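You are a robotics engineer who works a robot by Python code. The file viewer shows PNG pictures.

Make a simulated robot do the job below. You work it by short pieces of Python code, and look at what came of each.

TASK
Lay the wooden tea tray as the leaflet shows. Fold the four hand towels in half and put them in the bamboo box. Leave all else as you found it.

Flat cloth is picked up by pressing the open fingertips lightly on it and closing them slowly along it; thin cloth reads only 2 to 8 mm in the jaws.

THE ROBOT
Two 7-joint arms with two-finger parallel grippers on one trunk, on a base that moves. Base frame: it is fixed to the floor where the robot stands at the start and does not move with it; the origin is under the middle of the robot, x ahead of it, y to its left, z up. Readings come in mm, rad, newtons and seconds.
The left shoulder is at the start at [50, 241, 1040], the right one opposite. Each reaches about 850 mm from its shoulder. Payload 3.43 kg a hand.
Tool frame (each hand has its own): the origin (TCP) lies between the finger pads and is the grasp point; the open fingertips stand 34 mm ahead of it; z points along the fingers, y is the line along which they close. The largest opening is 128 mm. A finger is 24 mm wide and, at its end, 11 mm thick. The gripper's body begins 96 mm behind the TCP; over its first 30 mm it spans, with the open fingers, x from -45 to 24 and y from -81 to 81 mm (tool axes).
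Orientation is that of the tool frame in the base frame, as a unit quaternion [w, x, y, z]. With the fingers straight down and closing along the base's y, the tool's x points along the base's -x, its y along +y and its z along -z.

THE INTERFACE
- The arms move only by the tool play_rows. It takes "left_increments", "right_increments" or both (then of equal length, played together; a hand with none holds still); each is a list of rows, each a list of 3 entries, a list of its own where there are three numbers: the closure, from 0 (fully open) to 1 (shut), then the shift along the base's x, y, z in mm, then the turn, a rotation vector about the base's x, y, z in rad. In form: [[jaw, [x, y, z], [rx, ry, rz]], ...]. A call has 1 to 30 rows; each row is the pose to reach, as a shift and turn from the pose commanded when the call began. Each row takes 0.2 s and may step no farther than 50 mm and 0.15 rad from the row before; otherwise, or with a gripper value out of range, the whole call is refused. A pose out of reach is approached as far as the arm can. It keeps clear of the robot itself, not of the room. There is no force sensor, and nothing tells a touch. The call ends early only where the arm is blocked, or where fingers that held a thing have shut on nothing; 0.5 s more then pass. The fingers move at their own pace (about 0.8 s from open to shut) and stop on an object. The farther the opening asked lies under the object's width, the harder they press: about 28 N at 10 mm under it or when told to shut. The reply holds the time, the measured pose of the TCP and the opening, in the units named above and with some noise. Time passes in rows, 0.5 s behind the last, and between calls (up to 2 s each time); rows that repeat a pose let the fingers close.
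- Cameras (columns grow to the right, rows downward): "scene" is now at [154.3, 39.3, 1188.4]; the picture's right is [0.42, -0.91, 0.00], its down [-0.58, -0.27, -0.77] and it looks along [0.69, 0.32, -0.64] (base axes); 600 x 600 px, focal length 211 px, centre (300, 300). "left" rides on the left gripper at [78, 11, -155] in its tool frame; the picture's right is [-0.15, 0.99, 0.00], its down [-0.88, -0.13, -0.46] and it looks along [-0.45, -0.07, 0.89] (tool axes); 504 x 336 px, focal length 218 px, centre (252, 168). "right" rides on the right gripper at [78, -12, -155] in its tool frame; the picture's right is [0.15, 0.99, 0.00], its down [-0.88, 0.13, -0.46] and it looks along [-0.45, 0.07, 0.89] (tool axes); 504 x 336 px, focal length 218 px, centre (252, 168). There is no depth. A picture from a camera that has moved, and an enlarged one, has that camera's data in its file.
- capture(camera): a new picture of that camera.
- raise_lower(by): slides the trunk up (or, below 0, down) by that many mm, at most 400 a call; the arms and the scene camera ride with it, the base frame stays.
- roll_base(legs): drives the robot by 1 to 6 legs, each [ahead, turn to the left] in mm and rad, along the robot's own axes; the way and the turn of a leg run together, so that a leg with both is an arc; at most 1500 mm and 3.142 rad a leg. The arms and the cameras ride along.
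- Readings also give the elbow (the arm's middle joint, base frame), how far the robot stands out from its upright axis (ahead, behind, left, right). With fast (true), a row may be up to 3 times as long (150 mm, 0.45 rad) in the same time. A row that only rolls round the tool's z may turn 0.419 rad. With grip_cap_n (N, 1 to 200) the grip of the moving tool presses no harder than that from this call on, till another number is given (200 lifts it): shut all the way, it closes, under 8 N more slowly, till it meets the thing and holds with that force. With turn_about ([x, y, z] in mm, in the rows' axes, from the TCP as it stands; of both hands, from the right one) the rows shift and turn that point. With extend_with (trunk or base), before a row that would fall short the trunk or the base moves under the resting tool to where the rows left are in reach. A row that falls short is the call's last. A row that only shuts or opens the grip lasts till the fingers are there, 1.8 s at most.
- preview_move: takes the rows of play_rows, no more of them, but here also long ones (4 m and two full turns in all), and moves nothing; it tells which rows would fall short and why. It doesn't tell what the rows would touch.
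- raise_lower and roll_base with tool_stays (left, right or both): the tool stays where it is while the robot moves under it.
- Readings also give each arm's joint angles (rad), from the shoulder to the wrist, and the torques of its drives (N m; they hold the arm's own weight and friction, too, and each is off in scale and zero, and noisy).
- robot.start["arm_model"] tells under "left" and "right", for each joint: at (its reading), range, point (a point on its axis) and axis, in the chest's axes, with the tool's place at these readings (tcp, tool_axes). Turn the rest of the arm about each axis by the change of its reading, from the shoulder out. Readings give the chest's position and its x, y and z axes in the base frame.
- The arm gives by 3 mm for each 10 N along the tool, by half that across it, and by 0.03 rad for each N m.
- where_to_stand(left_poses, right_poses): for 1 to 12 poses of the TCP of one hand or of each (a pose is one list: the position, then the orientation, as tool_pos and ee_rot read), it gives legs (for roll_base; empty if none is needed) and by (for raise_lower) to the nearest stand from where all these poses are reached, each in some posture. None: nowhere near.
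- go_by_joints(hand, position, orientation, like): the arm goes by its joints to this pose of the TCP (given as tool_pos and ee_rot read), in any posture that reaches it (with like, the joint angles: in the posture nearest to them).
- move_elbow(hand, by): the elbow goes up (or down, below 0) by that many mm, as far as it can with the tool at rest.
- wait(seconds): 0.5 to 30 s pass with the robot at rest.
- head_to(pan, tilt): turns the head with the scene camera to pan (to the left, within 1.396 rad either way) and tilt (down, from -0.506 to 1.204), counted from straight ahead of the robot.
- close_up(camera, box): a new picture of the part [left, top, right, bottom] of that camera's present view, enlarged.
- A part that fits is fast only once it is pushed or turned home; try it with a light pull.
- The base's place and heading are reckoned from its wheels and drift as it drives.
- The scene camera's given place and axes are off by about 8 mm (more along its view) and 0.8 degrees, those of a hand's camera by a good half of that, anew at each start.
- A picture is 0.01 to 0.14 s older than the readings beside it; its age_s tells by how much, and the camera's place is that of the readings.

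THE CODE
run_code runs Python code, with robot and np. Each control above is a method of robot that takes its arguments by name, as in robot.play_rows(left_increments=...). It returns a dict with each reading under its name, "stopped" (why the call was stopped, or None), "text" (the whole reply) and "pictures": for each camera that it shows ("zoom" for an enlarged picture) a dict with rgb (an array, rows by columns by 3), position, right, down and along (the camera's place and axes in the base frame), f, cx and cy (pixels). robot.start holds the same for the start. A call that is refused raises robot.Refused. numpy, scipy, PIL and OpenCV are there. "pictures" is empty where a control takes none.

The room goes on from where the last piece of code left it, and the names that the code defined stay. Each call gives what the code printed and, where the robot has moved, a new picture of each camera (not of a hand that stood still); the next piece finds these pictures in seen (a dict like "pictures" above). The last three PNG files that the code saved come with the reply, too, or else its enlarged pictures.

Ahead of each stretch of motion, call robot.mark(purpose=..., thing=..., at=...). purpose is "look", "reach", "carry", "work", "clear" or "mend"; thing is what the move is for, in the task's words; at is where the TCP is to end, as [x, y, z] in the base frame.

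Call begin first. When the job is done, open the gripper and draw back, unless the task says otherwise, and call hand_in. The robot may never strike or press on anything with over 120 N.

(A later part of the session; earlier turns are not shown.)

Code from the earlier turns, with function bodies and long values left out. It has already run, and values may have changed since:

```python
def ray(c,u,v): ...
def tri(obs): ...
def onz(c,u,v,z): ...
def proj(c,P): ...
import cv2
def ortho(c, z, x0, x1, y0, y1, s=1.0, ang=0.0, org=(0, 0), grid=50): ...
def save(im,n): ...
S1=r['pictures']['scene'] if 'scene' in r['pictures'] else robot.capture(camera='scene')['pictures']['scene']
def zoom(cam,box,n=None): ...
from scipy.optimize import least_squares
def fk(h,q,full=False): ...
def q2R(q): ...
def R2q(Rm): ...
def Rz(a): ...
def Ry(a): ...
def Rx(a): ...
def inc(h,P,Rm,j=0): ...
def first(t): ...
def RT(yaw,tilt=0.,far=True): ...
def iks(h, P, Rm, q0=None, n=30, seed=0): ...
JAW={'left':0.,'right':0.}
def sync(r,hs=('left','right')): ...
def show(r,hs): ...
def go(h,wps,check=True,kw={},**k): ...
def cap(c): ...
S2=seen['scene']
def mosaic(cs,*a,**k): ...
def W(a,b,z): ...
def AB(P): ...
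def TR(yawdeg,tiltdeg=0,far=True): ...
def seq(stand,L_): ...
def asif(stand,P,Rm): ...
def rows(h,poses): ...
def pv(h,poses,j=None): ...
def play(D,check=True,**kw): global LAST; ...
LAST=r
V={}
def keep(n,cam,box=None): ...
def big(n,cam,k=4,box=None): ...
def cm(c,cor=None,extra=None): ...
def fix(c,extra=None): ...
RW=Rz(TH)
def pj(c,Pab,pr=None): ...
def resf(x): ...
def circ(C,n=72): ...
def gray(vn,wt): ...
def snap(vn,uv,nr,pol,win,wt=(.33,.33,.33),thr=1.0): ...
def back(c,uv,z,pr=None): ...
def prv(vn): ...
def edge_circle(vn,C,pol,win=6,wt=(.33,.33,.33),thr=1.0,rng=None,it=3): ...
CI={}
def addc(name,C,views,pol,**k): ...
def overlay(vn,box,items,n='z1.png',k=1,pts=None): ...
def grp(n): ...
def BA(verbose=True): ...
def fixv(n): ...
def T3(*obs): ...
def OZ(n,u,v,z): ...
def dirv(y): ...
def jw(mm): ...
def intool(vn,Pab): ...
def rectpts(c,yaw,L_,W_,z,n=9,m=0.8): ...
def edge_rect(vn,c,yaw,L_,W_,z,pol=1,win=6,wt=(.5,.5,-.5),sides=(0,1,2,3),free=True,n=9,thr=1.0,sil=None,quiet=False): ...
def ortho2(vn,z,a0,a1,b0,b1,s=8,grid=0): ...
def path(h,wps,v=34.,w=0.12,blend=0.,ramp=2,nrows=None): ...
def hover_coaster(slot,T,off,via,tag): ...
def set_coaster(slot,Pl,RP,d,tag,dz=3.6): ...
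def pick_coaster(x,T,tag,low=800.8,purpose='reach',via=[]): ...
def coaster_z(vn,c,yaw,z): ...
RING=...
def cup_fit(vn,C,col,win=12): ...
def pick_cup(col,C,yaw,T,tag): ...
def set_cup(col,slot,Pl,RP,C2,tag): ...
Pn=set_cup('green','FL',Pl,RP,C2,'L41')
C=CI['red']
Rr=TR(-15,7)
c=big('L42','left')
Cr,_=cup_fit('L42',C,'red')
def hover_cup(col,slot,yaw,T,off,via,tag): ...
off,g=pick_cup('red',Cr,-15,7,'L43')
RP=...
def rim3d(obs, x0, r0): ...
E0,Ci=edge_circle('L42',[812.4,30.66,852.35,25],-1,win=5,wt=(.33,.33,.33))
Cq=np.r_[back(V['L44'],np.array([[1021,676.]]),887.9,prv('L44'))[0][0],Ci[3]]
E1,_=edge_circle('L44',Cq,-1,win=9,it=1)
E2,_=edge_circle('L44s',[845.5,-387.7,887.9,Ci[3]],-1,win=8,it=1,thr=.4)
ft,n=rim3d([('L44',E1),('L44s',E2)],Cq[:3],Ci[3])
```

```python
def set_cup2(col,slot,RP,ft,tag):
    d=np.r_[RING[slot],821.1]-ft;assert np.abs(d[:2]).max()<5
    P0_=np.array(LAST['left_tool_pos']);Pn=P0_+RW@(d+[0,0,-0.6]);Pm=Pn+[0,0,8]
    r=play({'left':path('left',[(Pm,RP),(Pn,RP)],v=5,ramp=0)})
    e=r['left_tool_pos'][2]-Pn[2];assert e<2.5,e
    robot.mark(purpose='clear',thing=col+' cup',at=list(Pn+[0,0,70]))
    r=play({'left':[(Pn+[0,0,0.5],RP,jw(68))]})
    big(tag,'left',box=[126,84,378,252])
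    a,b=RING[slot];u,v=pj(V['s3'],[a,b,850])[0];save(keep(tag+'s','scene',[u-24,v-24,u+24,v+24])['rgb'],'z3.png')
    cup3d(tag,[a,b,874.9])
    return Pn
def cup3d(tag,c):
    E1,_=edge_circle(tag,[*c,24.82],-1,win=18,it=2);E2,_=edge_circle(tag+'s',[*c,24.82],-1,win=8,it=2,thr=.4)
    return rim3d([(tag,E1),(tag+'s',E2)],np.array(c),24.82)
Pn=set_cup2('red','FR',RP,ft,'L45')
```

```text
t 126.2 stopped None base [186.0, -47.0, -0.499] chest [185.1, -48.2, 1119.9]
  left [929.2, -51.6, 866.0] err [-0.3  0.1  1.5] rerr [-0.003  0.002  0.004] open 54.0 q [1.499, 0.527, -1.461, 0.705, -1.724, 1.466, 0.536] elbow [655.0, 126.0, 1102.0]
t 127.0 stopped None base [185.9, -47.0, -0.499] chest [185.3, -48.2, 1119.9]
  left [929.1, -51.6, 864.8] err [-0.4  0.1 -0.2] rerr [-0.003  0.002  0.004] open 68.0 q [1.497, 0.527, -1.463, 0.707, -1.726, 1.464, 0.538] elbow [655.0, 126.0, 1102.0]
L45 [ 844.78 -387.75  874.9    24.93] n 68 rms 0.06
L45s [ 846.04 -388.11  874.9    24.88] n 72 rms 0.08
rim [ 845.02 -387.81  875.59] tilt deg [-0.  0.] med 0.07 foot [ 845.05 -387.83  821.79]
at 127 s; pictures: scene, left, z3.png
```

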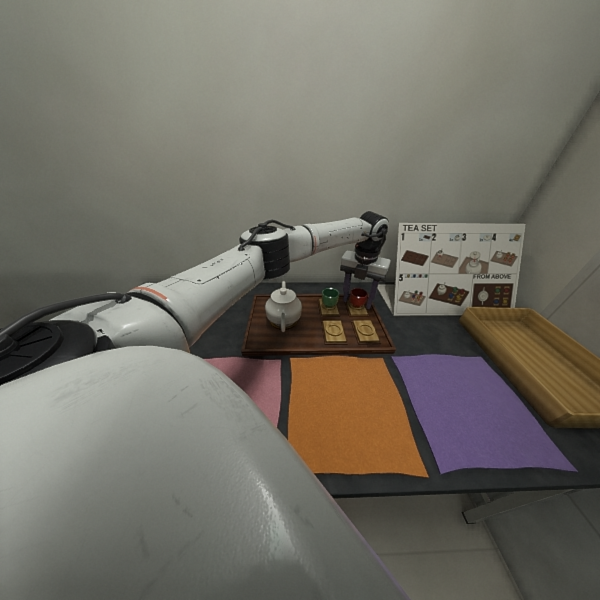

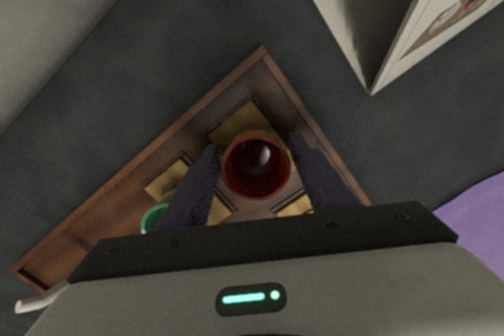

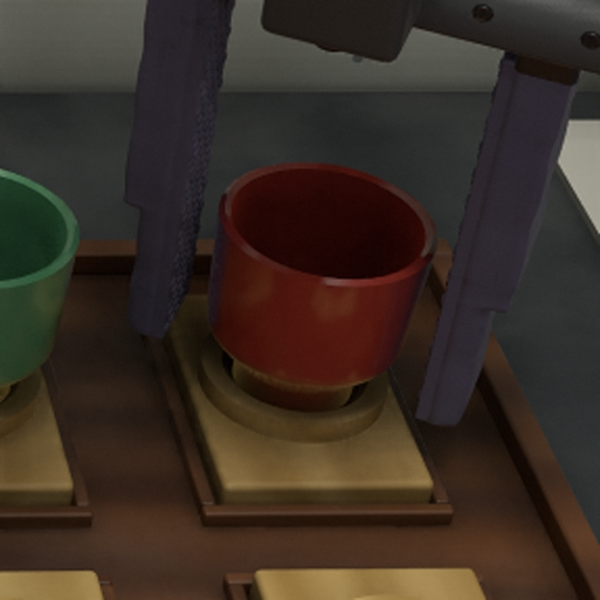

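```python
C=CI['yellow'];Ry_=TR(5,0)
robot.mark(purpose='reach',thing='yellow cup',at=list(W(C[0],C[1],845)))
r=go('left',[(Pn+[0,0,68],RP,jw(70),30),(W(812,-250,985),TR(-20,5)),(W(775,-60,985),TR(-6,2),jw(76)),(W(C[0]+3,C[1]-15,935),Ry_),(W(C[0],C[1],903),Ry_,jw(76),25)],v=45,blend=0.9)
c=big('L46','left');save(c['rgb'][100:1008,400:1600],'z1.png')
Cy,_=cup_fit('L46',C,'yellow')
```

```text
t 131.1 stopped None base [186.0, -47.0, -0.499] chest [185.4, -48.3, 1121.0]
  left [630.9, 393.5, 903.4] err [0.2 0.  0.4] rerr [-0.002  0.001 -0.004] open 76.9 q [1.583, 2.169, -1.517, 1.918, -1.553, 1.634, 0.71] elbow [336.0, 449.0, 1120.0]
L46 [730.73 135.03 852.3   28.08] n 72 rms 0.04
  by size: [730.81 135.03  28.05] 852.51
at 131 s; pictures: scene, left, z1.png
```

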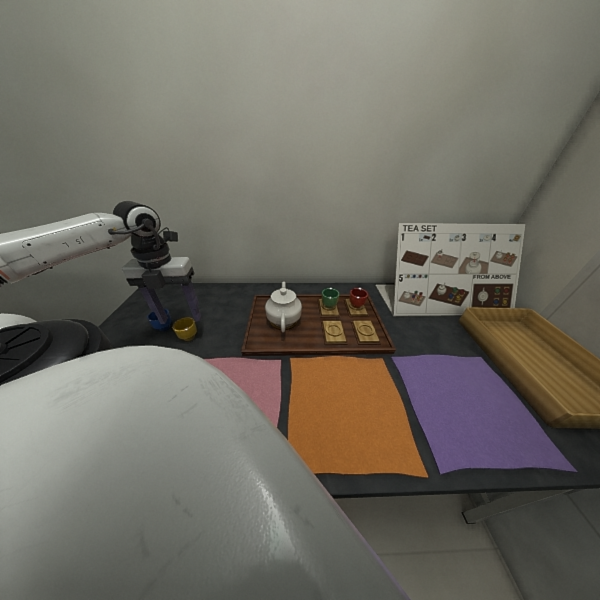

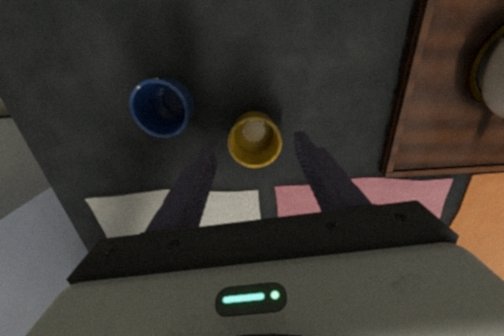

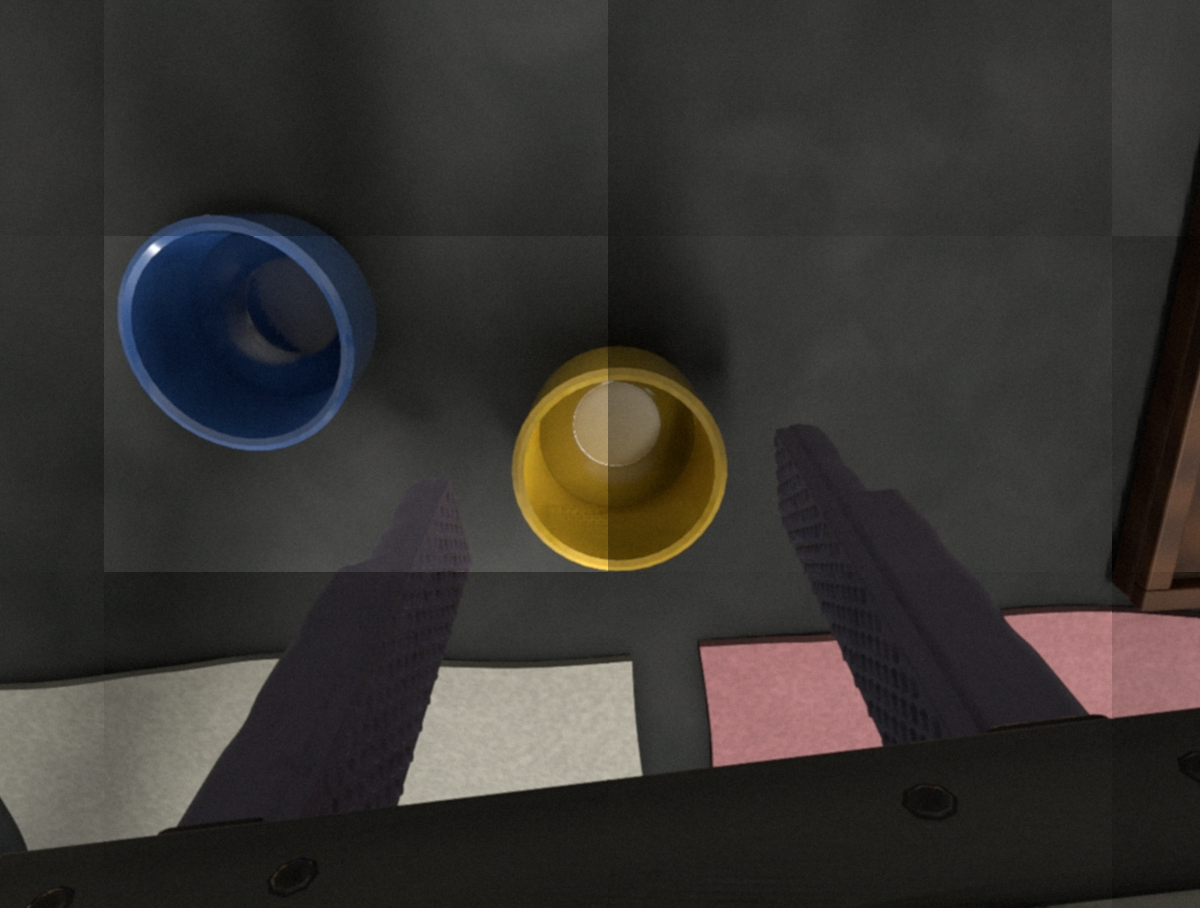

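```python
def hover_cup(col,slot,yaw,T,off,via,tag):
    RP=TR(yaw,T);Pl=W(*RING[slot],875.4)-RP@off
    robot.mark(purpose='carry',thing=col+' cup',at=list(Pl))
    r=go('left',via+[(Pl+[0,0,55],RP),(Pl+[0,0,15],RP,None,18)],v=33,w=0.12,blend=0.9)
    c=big(tag,'left',box=[126,84,378,252]);save(c['rgb'][336:1008,650:1400],'z1.png')
    Cc=AB(c['tcp']+c['Rt']@off);print('expected',Cc.round(2),'ring',RING[slot])
    a,b=RING[slot];u,v=pj(V['s3'],[a,b,850])[0];keep(tag+'s','scene',[u-26,v-28,u+26,v+24])
    overlay(tag+'s',[0,0,600,600],[circ([a,b,827.4,25],36),circ([*Cc,28],36)],'z2.png')
    ft,n=cup3d(tag,Cc)
    return RP,ft
off,g=pick_cup('yellow',Cy,5,0,'L47')
RP,ft=hover_cup('yellow','NR',-20,0,off,[(W(g[0]-2,g[1]-3,895),Ry_,None,20),(W(678,-50,945),TR(-5)),(W(678,-220,945),TR(-12))],'L48')
```

```text
t 134.0 stopped None base [186.0, -47.0, -0.499] chest [185.4, -48.2, 1122.1]
  left [630.7, 393.3, 844.8] err [ 0.2  0.  -0.2] rerr [-0.     0.002 -0.004] open 54.5 q [1.606, 2.166, -1.719, 1.911, -1.628, 1.466, 0.712] elbow [337.0, 449.0, 1114.0]
L47 [730.59 135.64 852.3   28.07] n 64 rms 0.1
  by size: [730.64 135.63  28.05] 852.41
[-0.3 -0.7 -7.5]
t 139.3 stopped None base [186.0, -47.0, -0.499] chest [185.4, -48.2, 1119.7]
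  left [821.9, -94.8, 882.8] err [-0.  -0.1 -0.1] rerr [-0.     0.002 -0.004] open 54.5 q [1.532, 0.621, -1.503, 1.169, -1.616, 1.6, 1.073] elbow [656.0, 155.0, 1111.0]
expected [ 730.04 -388.5   890.3 ] ring [ 730.1 -388.4]
L48 [ 729.96 -388.44  890.3    24.91] n 60 rms 0.1
L48s [ 731.13 -388.88  890.3    24.96] n 72 rms 0.18
rim [ 730.32 -388.49  890.99] tilt deg [0.1 0.9] med 0.05 foot [ 730.2  -389.34  837.2 ]
at 139 s; pictures: scene, left, z1.png, z2.png
```

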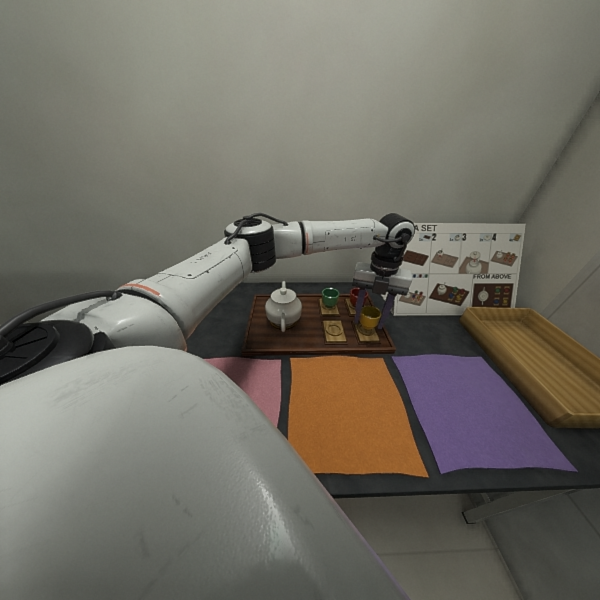

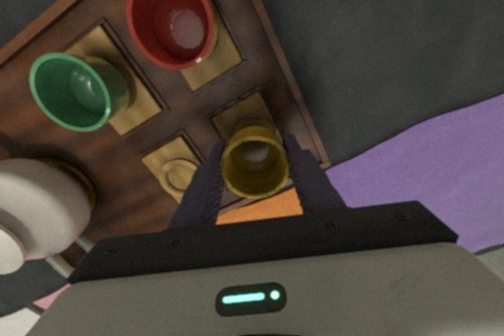

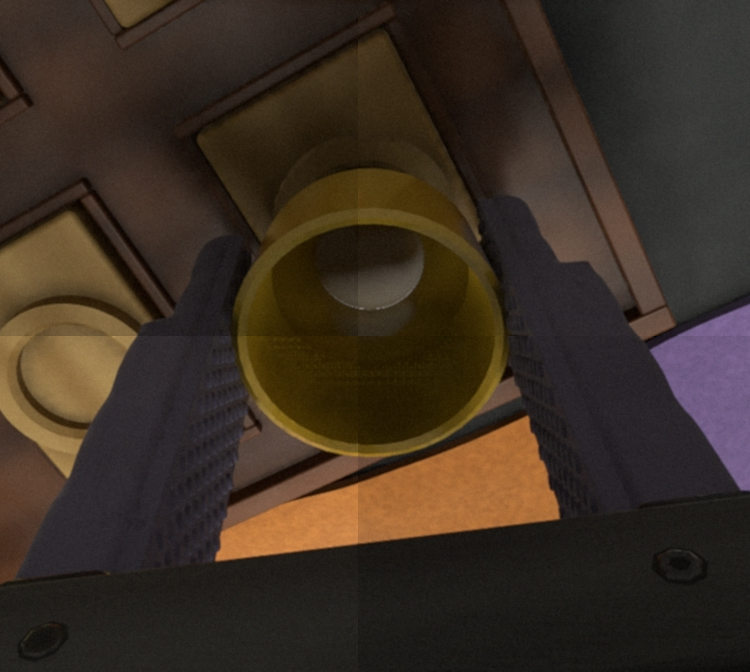

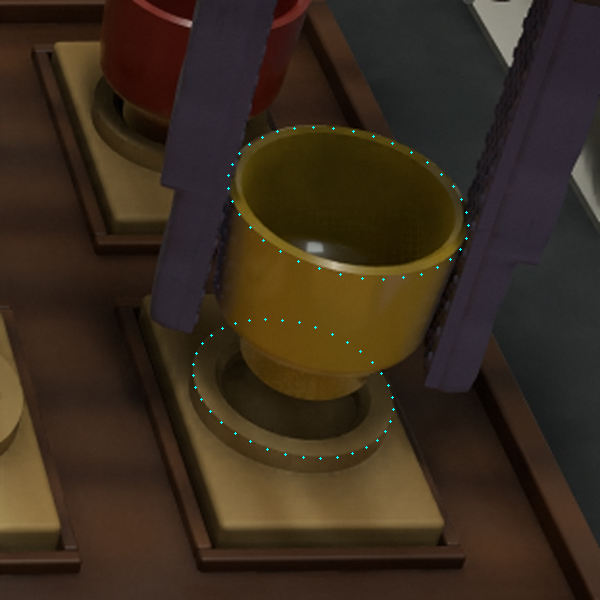

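```python
ft=np.array([730.2,-388.7,836.4])
Pn=set_cup2('yellow','NR',RP,ft,'L49')
C=CI['blue'];Rb=TR(10,0)
robot.mark(purpose='reach',thing='blue cup',at=list(W(C[0],C[1],845)))
r=go('left',[(Pn+[0,0,68],RP,jw(70),30),(W(722,-260,965),TR(-14)),(W(720,-60,965),TR(-4),jw(76)),(W(C[0]-5,C[1]-25,930),Rb),(W(C[0],C[1],903),Rb,jw(76),25)],v=45,blend=0.9)
c=big('L50','left');save(c['rgb'][100:1008,400:1600],'z1.png')
Cb,_=cup_fit('L50',C,'blue')
```

```text
t 140.3 stopped None base [186.0, -47.0, -0.499] chest [185.3, -48.2, 1119.6]
  left [822.3, -94.7, 867.8] err [ 0.6 -0.1  0.9] rerr [-0.     0.002 -0.004] open 54.5 q [1.508, 0.62, -1.51, 1.166, -1.627, 1.574, 1.072] elbow [655.0, 155.0, 1104.0]
t 141.1 stopped None base [186.0, -47.0, -0.499] chest [185.3, -48.2, 1119.6]
  left [822.2, -94.9, 867.7] err [ 0.5 -0.3  0.3] rerr [ 0.002  0.002 -0.004] open 68.5 q [1.508, 0.62, -1.51, 1.166, -1.627, 1.574, 1.072] elbow [655.0, 155.0, 1104.0]
L49 [ 729.95 -389.2   874.9    24.9 ] n 65 rms 0.04
L49s [ 731.4  -389.69  874.9    24.95] n 72 rms 0.06
rim [ 730.38 -389.29  875.76] tilt deg [-0.2  0.2] med 0.07 foot [ 730.56 -389.45  821.96]
t 145.5 stopped None base [186.0, -47.0, -0.499] chest [185.4, -48.2, 1120.4]
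  left [636.3, 492.6, 903.3] err [0.5 0.4 0.3] rerr [-0.002  0.001 -0.   ] open 74.5 q [1.58, 2.157, -1.515, 1.574, -1.573, 1.637, 0.469] elbow [340.0, 449.0, 1120.0]
L50 [771.96 225.16 852.3   28.04] n 72 rms 0.04
  by size: [771.92 225.16  28.05] 852.2
at 146 s; pictures: scene, left, z3.png, z1.png
```

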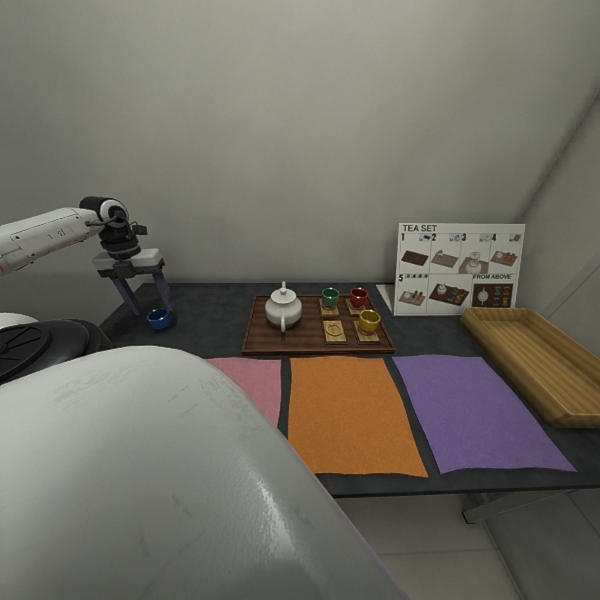

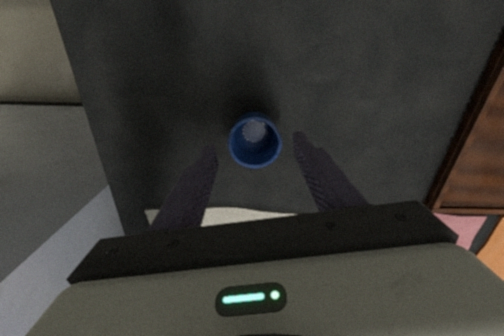

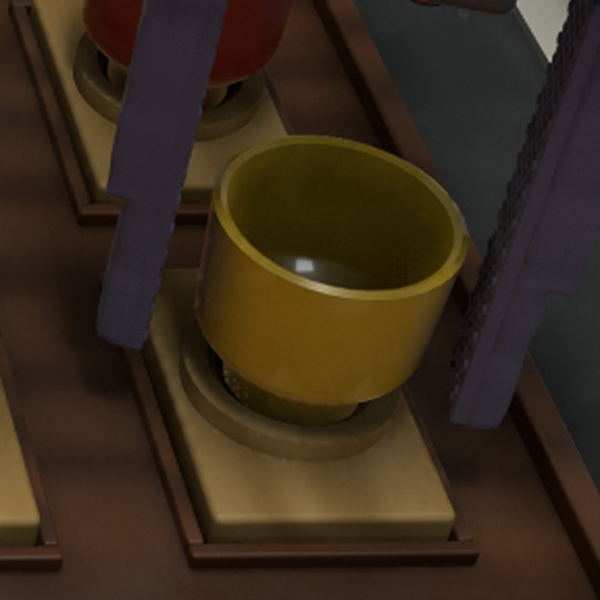

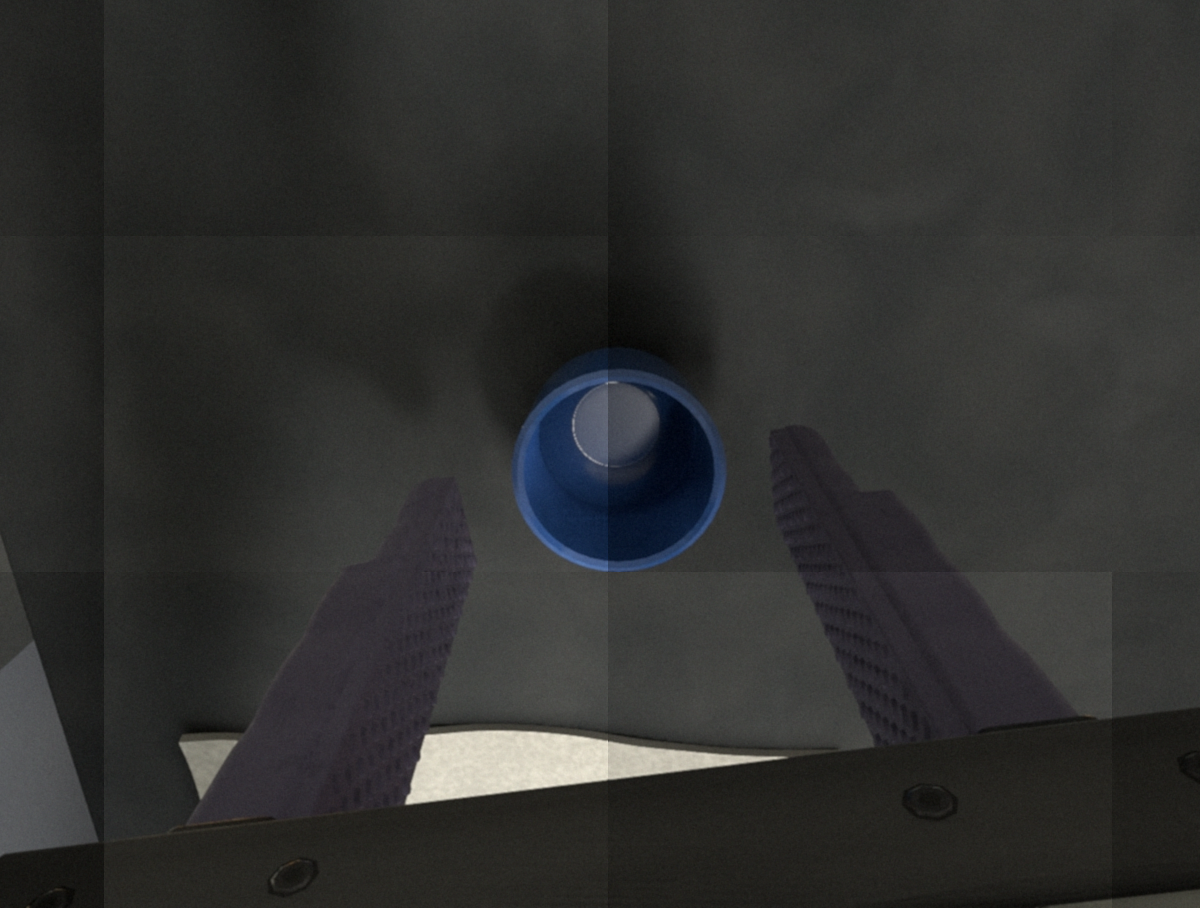

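```python
off,g=pick_cup('blue',Cb,10,0,'L51')
RP,ft=hover_cup('blue','NL',-30,0,off,[(W(g[0]-3,g[1]-4,890),Rb,None,20),(W(682,-40,945),TR(-12)),(W(682,-205,945),TR(-24))],'L52')
```

```text
t 147.9 stopped None base [186.0, -47.0, -0.499] chest [185.4, -48.2, 1117.4]
  left [635.9, 491.7, 845.1] err [ 0.1 -0.6  0.1] rerr [ 0.001 -0.004 -0.   ] open 54.9 q [1.595, 2.161, -1.691, 1.58, -1.587, 1.468, 0.475] elbow [339.0, 449.0, 1111.0]
L51 [771.62 225.3  852.3   28.06] n 61 rms 0.1
  by size: [771.65 225.3   28.05] 852.35
[-0.03 -0.7  -7.2 ]
STOP t: 149.6
left_tool_pos: [639.4, 392.5, 909.7]
left_ee_rot: [-0.004, 0.978, 0.209, 0.002]
left_opening: 40.7
left_joint angles: [1.59, 2.14, -1.497, 1.901, -1.562, 1.658, 0.686]
left_joint torques: [0.06, -0.81, 4.63, -0.27, -0.05, 0.01, 0.02]
left_elbow: [345.0, 449.0, 1119.0]
right_tool_pos: [316.0, -474.8, 1020.7]
right_ee_rot: [-0.42, 0.226, 0.872, 0.108]
right_opening: 128.0
right_joint angles: [2.253, 0.717, -2.466, 1.557, -0.597, 2.012, -2.602]
right_joint torques: [8.21, -3.1, 3.57, -2.86, 0.27, 0.69, -0.02]
right_elbow: [192.0, -549.0, 1261.0]
left joints allow a turn about the tool's z of: [3.665, -2.269]
trunk travel left (down, up): [-292.0, 109.0]
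robot x, y, heading: [186.0, -47.1, -0.499]
stands out: [560.0, 280.0, 680.0, 510.0]
chest position: [185.4, -48.4, 1120.4]
chest axes: [[0.8756, -0.483, -0.0001], [0.483, 0.8756, 0.0001], [0.0, -0.0002, 1.0]]
head pan, tilt: [0.848, 0.648]
stopped in row 7 (left hand): the held thing left the tool; the commanded pose is now the measured one
Traceback (most recent call last):
  File "code72", line 3, in <module>
    RP,ft=hover_cup('blue','NL',-30,0,off,[(W(g[0]-3,g[1]-4,890),Rb,None,20),(W(682,-40,945),TR(-12)),(W(682,-205,945),TR(-24))],'L52')
          ~~~~~~~~~^^^^^^^^^^^^^^^^^^^^^^^^^^^^^^^^^^^^^^^^^^^^^^^^^^^^^^^^^^^^^^^^^^^^^^^^^^^^^^^^^^^^^^^^^^^^^^^^^^^^^^^^^^^^^^^^^^^^
  File "code70", line 5, in hover_cup
    r=go('left',via+[(Pl+[0,0,55],RP),(Pl+[0,0,15],RP,None,18)],v=33,w=0.12,blend=0.9)
  File "code10", line 48, in go
    def go(h,wps,check=True,kw={},**k): return play({h:path(h,wps,**k)},check,**kw)
                                               ~~~~^^^^^^^^^^^^^^^^^^^^^^^^^^^^^^^^
  File "code15", line 26, in play
    raise RuntimeError('stopped')
RuntimeError: stopped
at 150 s; pictures: scene, left, 655_zoom.png, 656_zoom.png, 657_zoom.png
```

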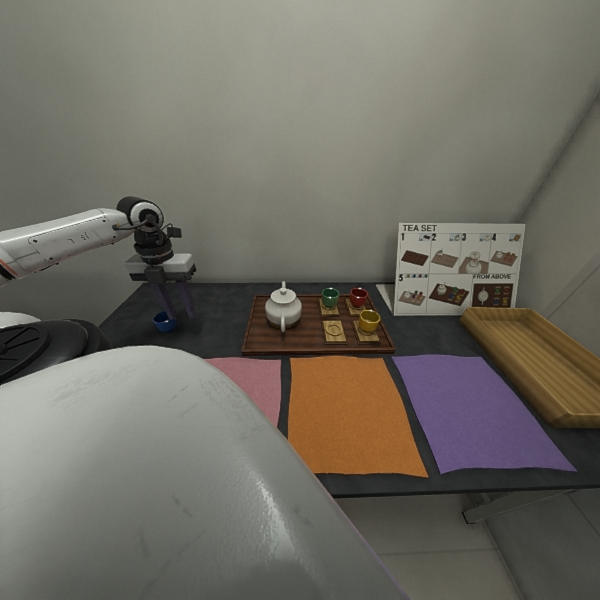

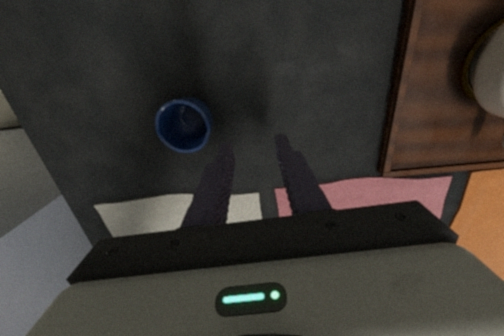

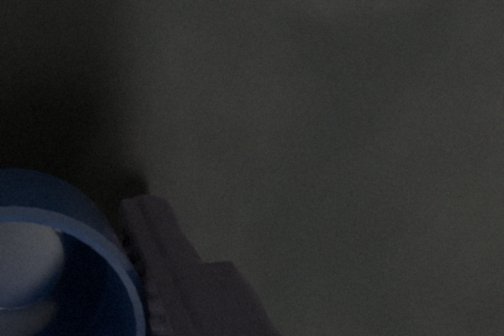

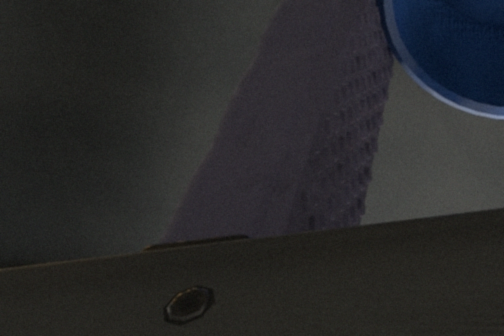

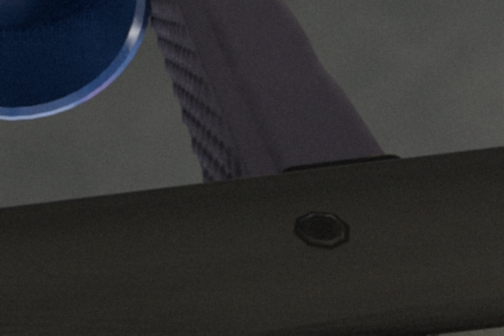

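```python
JAW['left']=jw(38)
c=big('L53','left');save(c['rgb'][200:800,450:1050],'z1.png')
p=OZ('L53',731,500,852.3);print(p)
Cb,_=cup_fit('L53',[*p,28],'blue',win=16)
u,v=pj(V['s3'],[Cb[0],Cb[1],830])[0];save(keep('L53s','scene',[u-24,v-24,u+24,v+24])['rgb'],'z2.png')
cup3d('L53',Cb[:3]);
```

```text
[764.6 203.8 852.3]
L53 [761.79 204.65 852.3   28.08] n 72 rms 0.03
  by size: [761.85 204.57  28.05] 852.52
L53 [761.82 204.65 852.3   24.85] n 71 rms 0.04
L53s [762.34 205.04 852.3   24.84] n 53 rms 0.16
rim [761.91 204.54 852.75] tilt deg [-0.1  0. ] med 0.05 foot [762.02 204.51 798.95]
at 150 s; pictures: z1.png, z2.png
```

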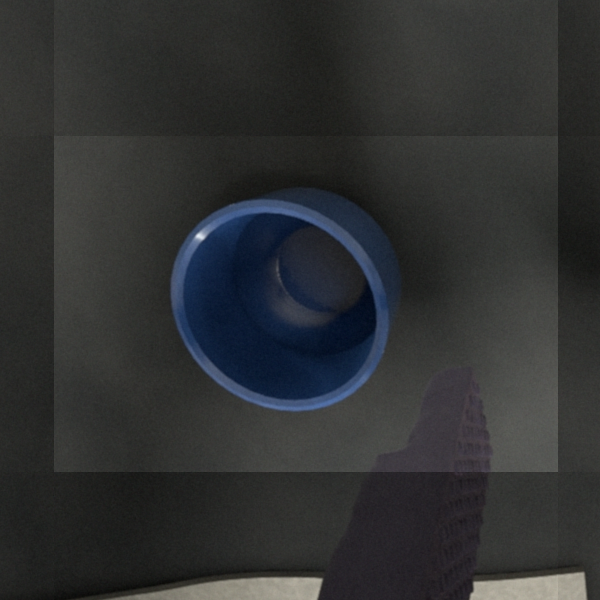

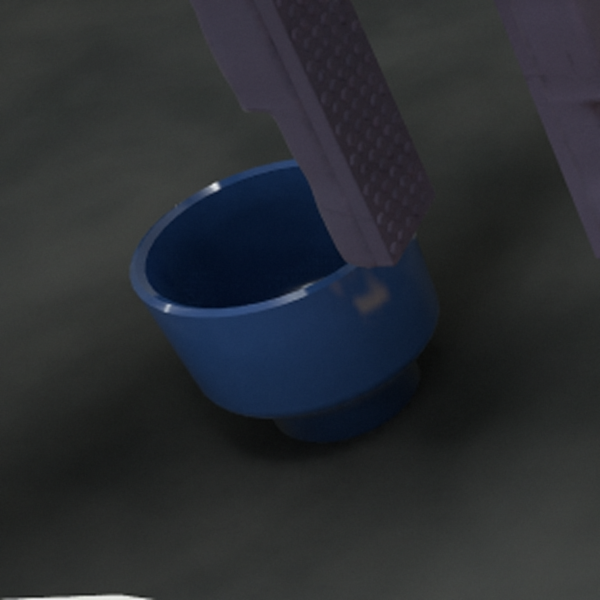

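```python
Rg=TR(0);G=W(Cb[0],Cb[1],843)
robot.mark(purpose='mend',thing='blue cup',at=list(G))
r=play({'left':path('left',[(W(Cb[0],Cb[1],905),Rg,jw(78),25),(W(Cb[0],Cb[1],893),Rg,jw(78),12),(G,Rg,jw(76),22)],blend=0.3)+[(G,Rg,jw(30))]},grip_cap_n=22)
assert 51<r['left_opening']<58
big('L54','left',box=[126,84,378,252]);C2,_=cup_fit('L54',[Cb[0],Cb[1],852.3,28],'blue');off=intool('L54',C2[:3]);print(off)
RP=TR(-25);Pl=W(*RING['NL'],875.4)-RP@off
robot.mark(purpose='carry',thing='blue cup',at=list(Pl))
r=go('left',[(W(Cb[0]-6,Cb[1]-8,868),Rg,None,12),(W(650,20,875),TR(-8)),(W(635,-140,880),TR(-15)),(W(665,-275,888),TR(-22)),(Pl+[0,0,20],RP,None,20)],v=28,blend=1.2)
tag='L55';c=big(tag,'left',box=[126,84,378,252]);save(c['rgb'][336:1008,650:1400],'z1.png')
Cc=AB(c['tcp']+c['Rt']@off);print('expected',Cc.round(2),'ring',RING['NL'])
a,b=RING['NL'];u,v=pj(V['s3'],[a,b,850])[0];keep(tag+'s','scene',[u-26,v-28,u+26,v+24])
overlay(tag+'s',[0,0,600,600],[circ([a,b,827.4,25],36),circ([*Cc,28],36)],'z2.png')
ft,n=cup3d(tag,Cc)
```

```text
t 152.7 stopped None base [186.0, -47.0, -0.499] chest [185.4, -48.2, 1121.1]
  left [633.9, 469.4, 842.9] err [ 0.  -0.1 -0.1] rerr [ 0.001  0.004 -0.003] open 54.9 q [1.607, 2.169, -1.714, 1.66, -1.6, 1.463, 0.372] elbow [336.0, 449.0, 1113.0]
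L54 [761.62 205.32 852.3   28.06] n 59 rms 0.13
  by size: [761.63 205.32  28.05] 852.33
[-0.19 -0.75 -9.4 ]
t 158.3 stopped None base [186.0, -47.0, -0.499] chest [185.4, -48.2, 1120.7]
  left [787.2, -5.9, 886.0] err [0.2 0.2 0. ] rerr [-0.004  0.002  0.001] open 54.9 q [1.587, 0.946, -1.588, 1.545, -1.559, 1.564, 1.044] elbow [634.0, 253.0, 1123.0]
expected [ 730.51 -293.03  895.4 ] ring [ 730.2 -293.2]
L55 [ 730.38 -292.98  895.4    24.89] n 56 rms 0.08
L55s [ 731.1  -293.26  895.4    24.89] n 69 rms 0.2
rim [ 730.61 -293.07  895.82] tilt deg [0.1 1. ] med 0.03 foot [ 730.5  -294.02  842.03]
at 158 s; pictures: scene, left, z1.png, z2.png
```

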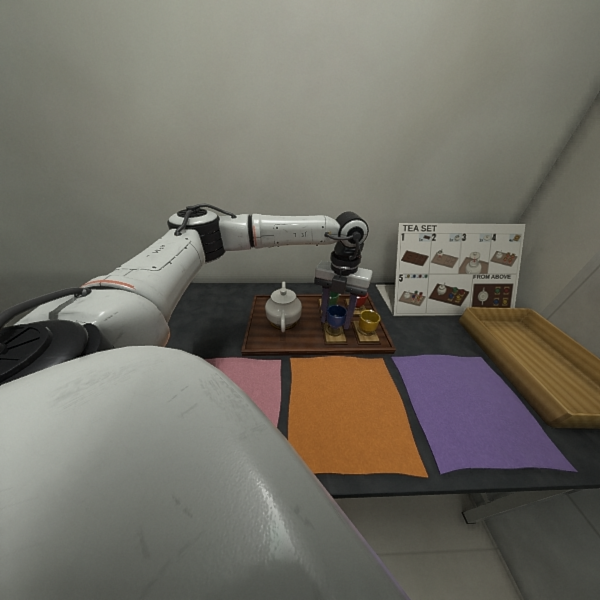

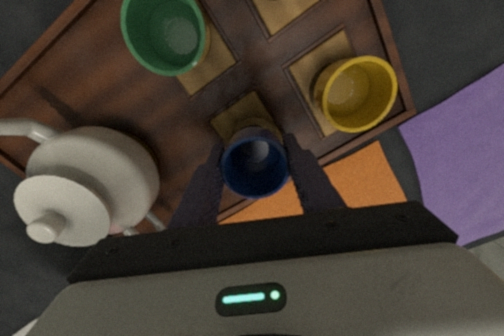

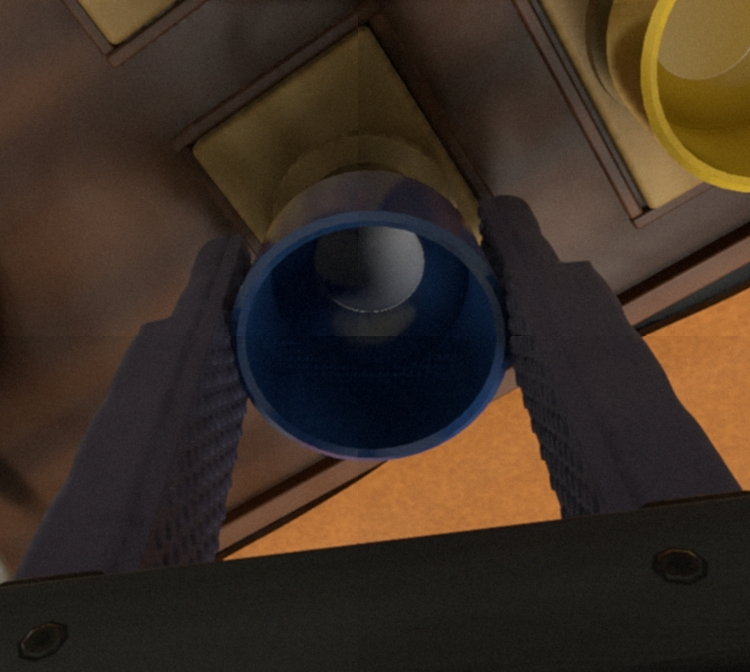

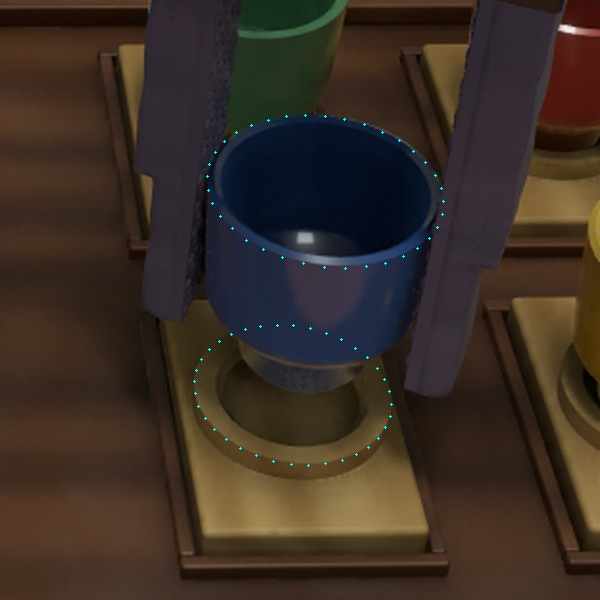

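```python
ft=np.array([730.5,-293.5,841.3])
Pn=set_cup2('blue','NL',RP,ft,'L56')
robot.mark(purpose='clear',thing='blue cup',at=list(W(640,-290,985)))
r=go('left',[(Pn+[0,0,70],RP,jw(70),30),(W(640,-290,985),TR(-25))],v=40,blend=0.8)
c=big('L57','left',box=[0,0,504,252]);save(c['rgb'][:1008],'b1.png')
save(keep('s57','scene',[238,250,398,410])['rgb'],'z1.png')
c=big('S57','scene',box=[150,300,600,600]);save(ortho2('S57',803,350,850,-960,-100,1.4,50),'z2.png')
```

```text
t 159.5 stopped None base [186.0, -47.0, -0.499] chest [185.4, -48.3, 1120.8]
  left [787.0, -5.3, 866.0] err [0.2 0.4 0.8] rerr [-0.002  0.002  0.001] open 54.9 q [1.55, 0.948, -1.599, 1.545, -1.58, 1.524, 1.044] elbow [634.0, 254.0, 1116.0]
t 160.2 stopped None base [186.0, -47.0, -0.499] chest [185.3, -48.2, 1120.7]
  left [786.8, -5.2, 865.4] err [-0.   0.5 -0.3] rerr [-0.002  0.002  0.001] open 67.9 q [1.548, 0.948, -1.6, 1.546, -1.581, 1.522, 1.044] elbow [634.0, 254.0, 1116.0]
L56 [ 729.93 -293.21  874.9    24.92] n 55 rms 0.04
L56s [ 731.19 -293.42  874.9    24.99] n 69 rms 0.09
rim [ 730.26 -293.27  875.7 ] tilt deg [-0.3  0.2] med 0.08 foot [ 730.55 -293.47  821.9 ]
t 162.1 stopped None base [186.0, -47.0, -0.499] chest [185.4, -48.2, 1122.9]
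  left [702.1, -35.2, 985.2] err [0.4 0.2 0.2] rerr [-0.002 -0.002  0.001] open 67.9 q [1.754, 0.934, -1.492, 1.812, -1.41, 1.761, 1.342] elbow [633.0, 252.0, 1161.0]
at 162 s; pictures: scene, left, z3.png, z1.png, z2.png
```

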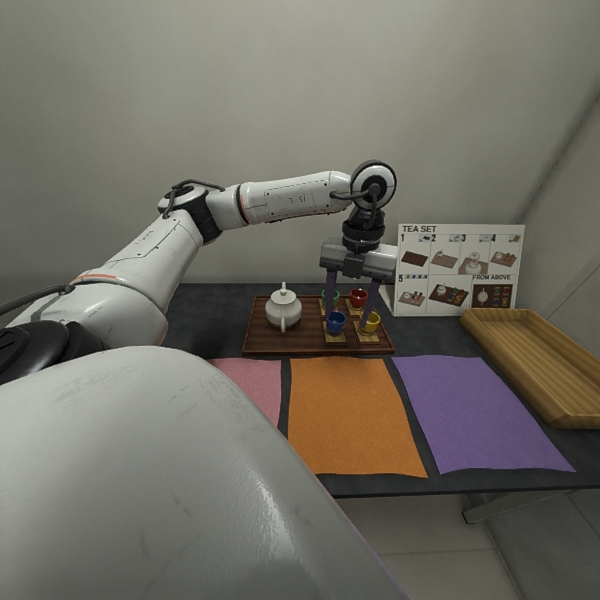

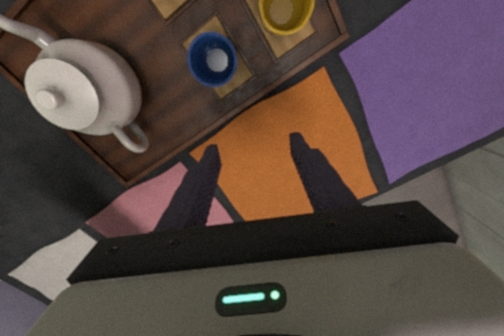

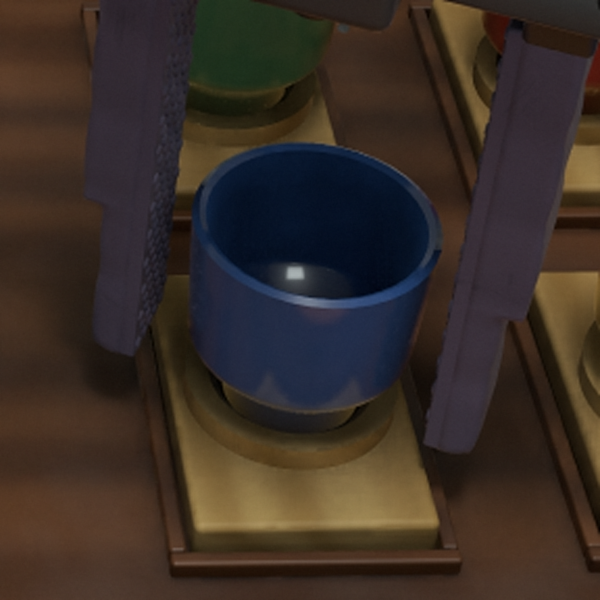

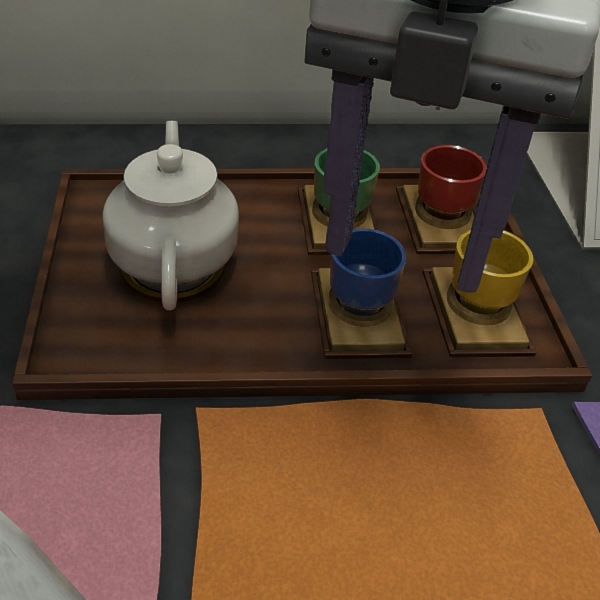

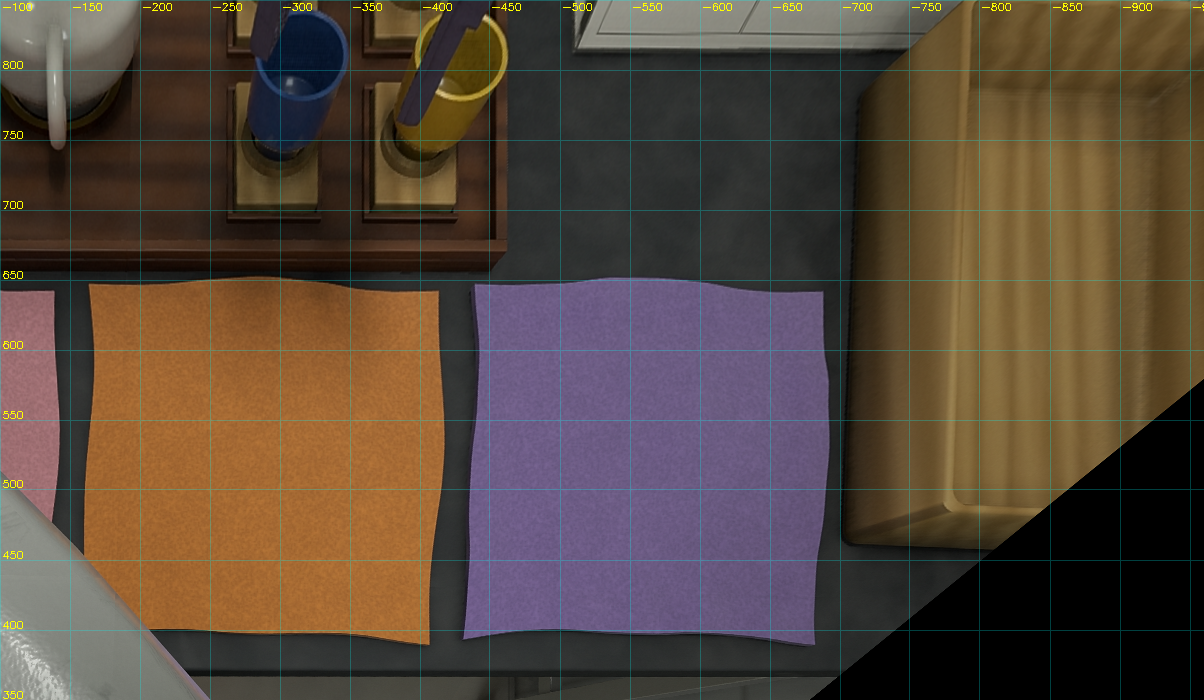

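```python
V['S1']=dict(S1,cam='scene');V['S2']=dict(S2,cam='scene')
save(cv2.resize(S1['rgb'][180:600,300:600],None,fx=2.4,fy=2.4,interpolation=cv2.INTER_CUBIC),'z1.png')
z=keep('s58','scene',[450,290,600,440]);save(z['rgb'],'z2.png')
z=keep('s58b','scene',[430,430,600,600]);save(z['rgb'],'z3.png')
print('wall',[OZ('S1',*uv,0) for uv in[(392,386),(490,465),(570,533)]])
print('table right',[OZ('S1',445,272,798),OZ('S1',425,264,798)],'leg foot',OZ('S1',378,387,0),OZ('S0',207,457,0),OZ('S0',497,478,0))
```

```text
wall [array([ 369.8, -968.2,    0. ]), array([-136.5, -998.9,    0. ]), array([ -401.7, -1001.7,     0. ])]
table right [array([ 381.2, -945.6,  798. ]), array([ 459.8, -944.8,  798. ])] leg foot [ 415.5 -892.4    0. ] [404.5 401.8   0. ] [ 412.8 -897.7    0. ]
at 162 s; pictures: z1.png, z2.png, z3.png
```

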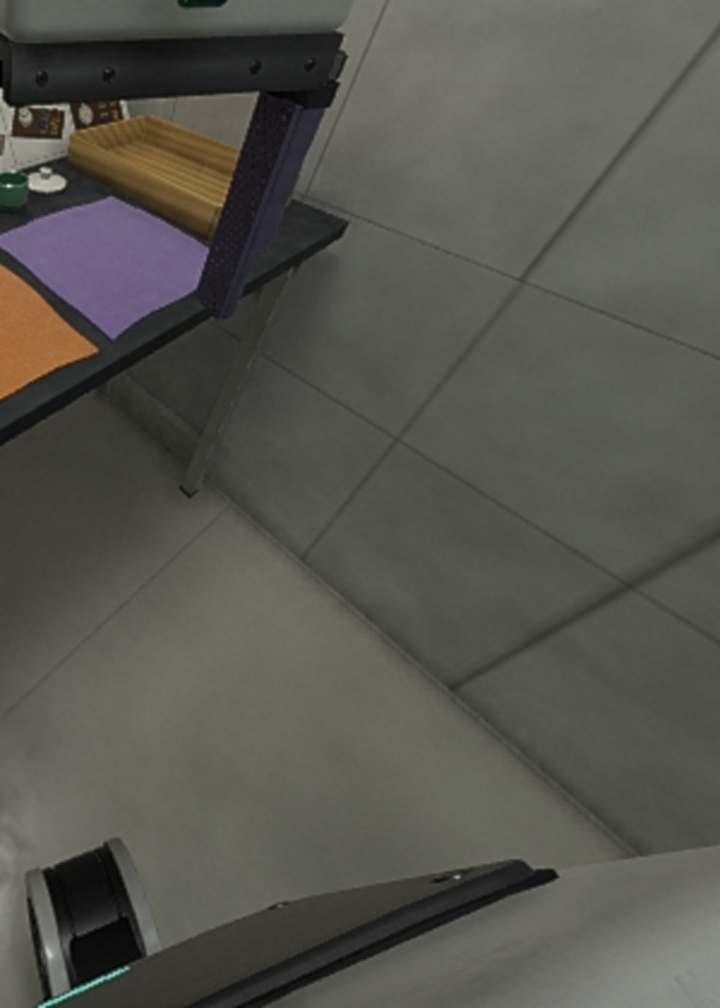

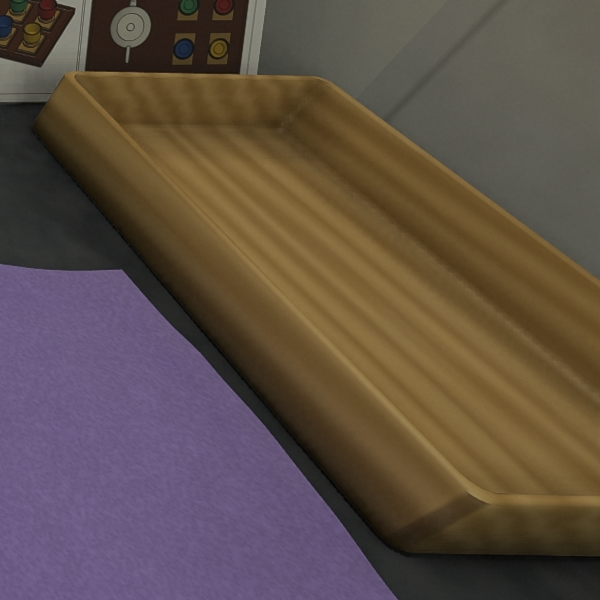

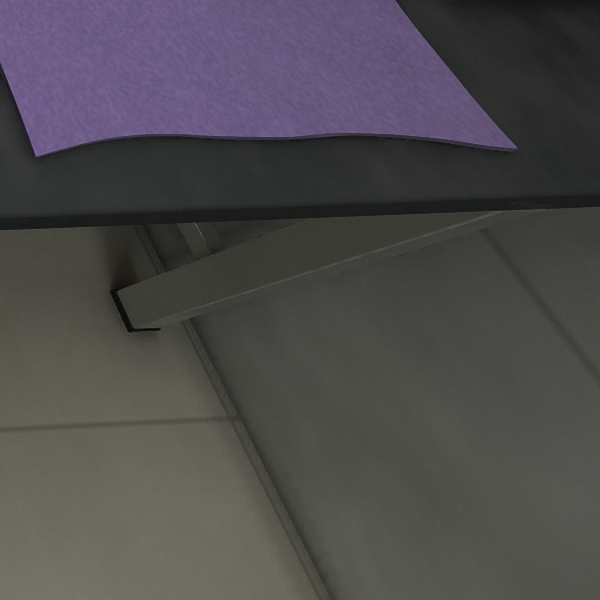

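```python
print('wall',[OZ('s58b',*uv,0) for uv in[(185,322),(238,420),(325,598),(140,228)]])
print('leg',[OZ('s58b',*uv,0) for uv in[(110,291),(128,331)]], 'table edge',[OZ('s58b',*uv,798) for uv in[(10,217),(590,196)]])
print('box FL top',T3(('s58',70,74),('L11',1003,195)),'bottom',OZ('s58',32,128,798.5),OZ('L11',1020,320,798.5),OZ('s58',400,553,798.5))
for z in (850,855,860):
    print(z,[OZ('s58',*uv,z) for uv in[(70,74),(322,78),(480,497),(598,288),(598,497)]],[OZ('L11',*uv,z) for uv in[(1025,205),(2010,605),(1108,0)]])
for z in (803,808): print(z,[OZ('s58',*uv,z) for uv in[(125,124),(283,125),(598,400)]],[OZ('L11',*uv,z) for uv in[(1062,200),(1165,0),(1820,0),(2010,85)]])
```

```text
wall [array([ 408.1, -969.8,    0. ]), array([ 331.8, -974.3,    0. ]), array([ 217. , -971.8,    0. ]), array([ 492.3, -972.4,    0. ])]
leg [array([ 436.8, -896. ,    0. ]), array([ 403. , -895.8,    0. ])] table edge [array([ 372., -408.,  798.]), array([ 371.2, -703.6,  798. ])]
box FL top (array([ 787.6, -722.8,  857. ]), array([0.2, 0.2])) bottom [ 787.8 -720.7  798.5] [ 784.  -717.4  798.5] [ 463.3 -710.4  798.5]
850 [array([ 795.9, -732.3,  850. ]), array([ 788.7, -936.7,  850. ]), array([ 468.4, -717.2,  850. ]), array([ 587.4, -924.8,  850. ]), array([ 466.9, -777. ,  850. ])] [array([ 783. , -726.2,  850. ]), array([ 508.2, -717.7,  850. ]), array([ 785.5, -792.1,  850. ])]
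855 [array([ 789.9, -725.7,  855. ]), array([ 782.8, -927.7,  855. ]), array([ 466.3, -710.7,  855. ]), array([ 583.9, -915.9,  855. ]), array([ 464.8, -769.8,  855. ])] [array([ 781.4, -723.3,  855. ]), array([ 512.5, -715. ,  855. ]), array([ 783.9, -787.8,  855. ])]
860 [array([ 783.9, -719. ,  860. ]), array([ 776.9, -918.6,  860. ]), array([ 464.2, -704.3,  860. ]), array([ 580.4, -906.9,  860. ]), array([ 462.8, -762.7,  860. ])] [array([ 779.9, -720.4,  860. ]), array([ 516.8, -712.2,  860. ]), array([ 782.3, -783.5,  860. ])]
803 [array([ 786.8, -797.5,  803. ]), array([ 783.9, -931.6,  803. ]), array([ 541.5, -912.1,  803. ])] [array([ 786.6, -759.7,  803. ]), array([ 782.3, -839.1,  803. ]), array([ 583.3, -910.8,  803. ]), array([ 520.6, -902.5,  803. ])]
808 [array([ 781.5, -790.8,  808. ]), array([ 778.6, -923.5,  808. ]), array([ 538.8, -904.2,  808. ])] [array([ 785.2, -756.7,  808. ]), array([ 781. , -834.7,  808. ]), array([ 585.6, -905.1,  808. ]), array([ 523.9, -896.9,  808. ])]
at 162 s; pictures: none, as the robot has not moved
```

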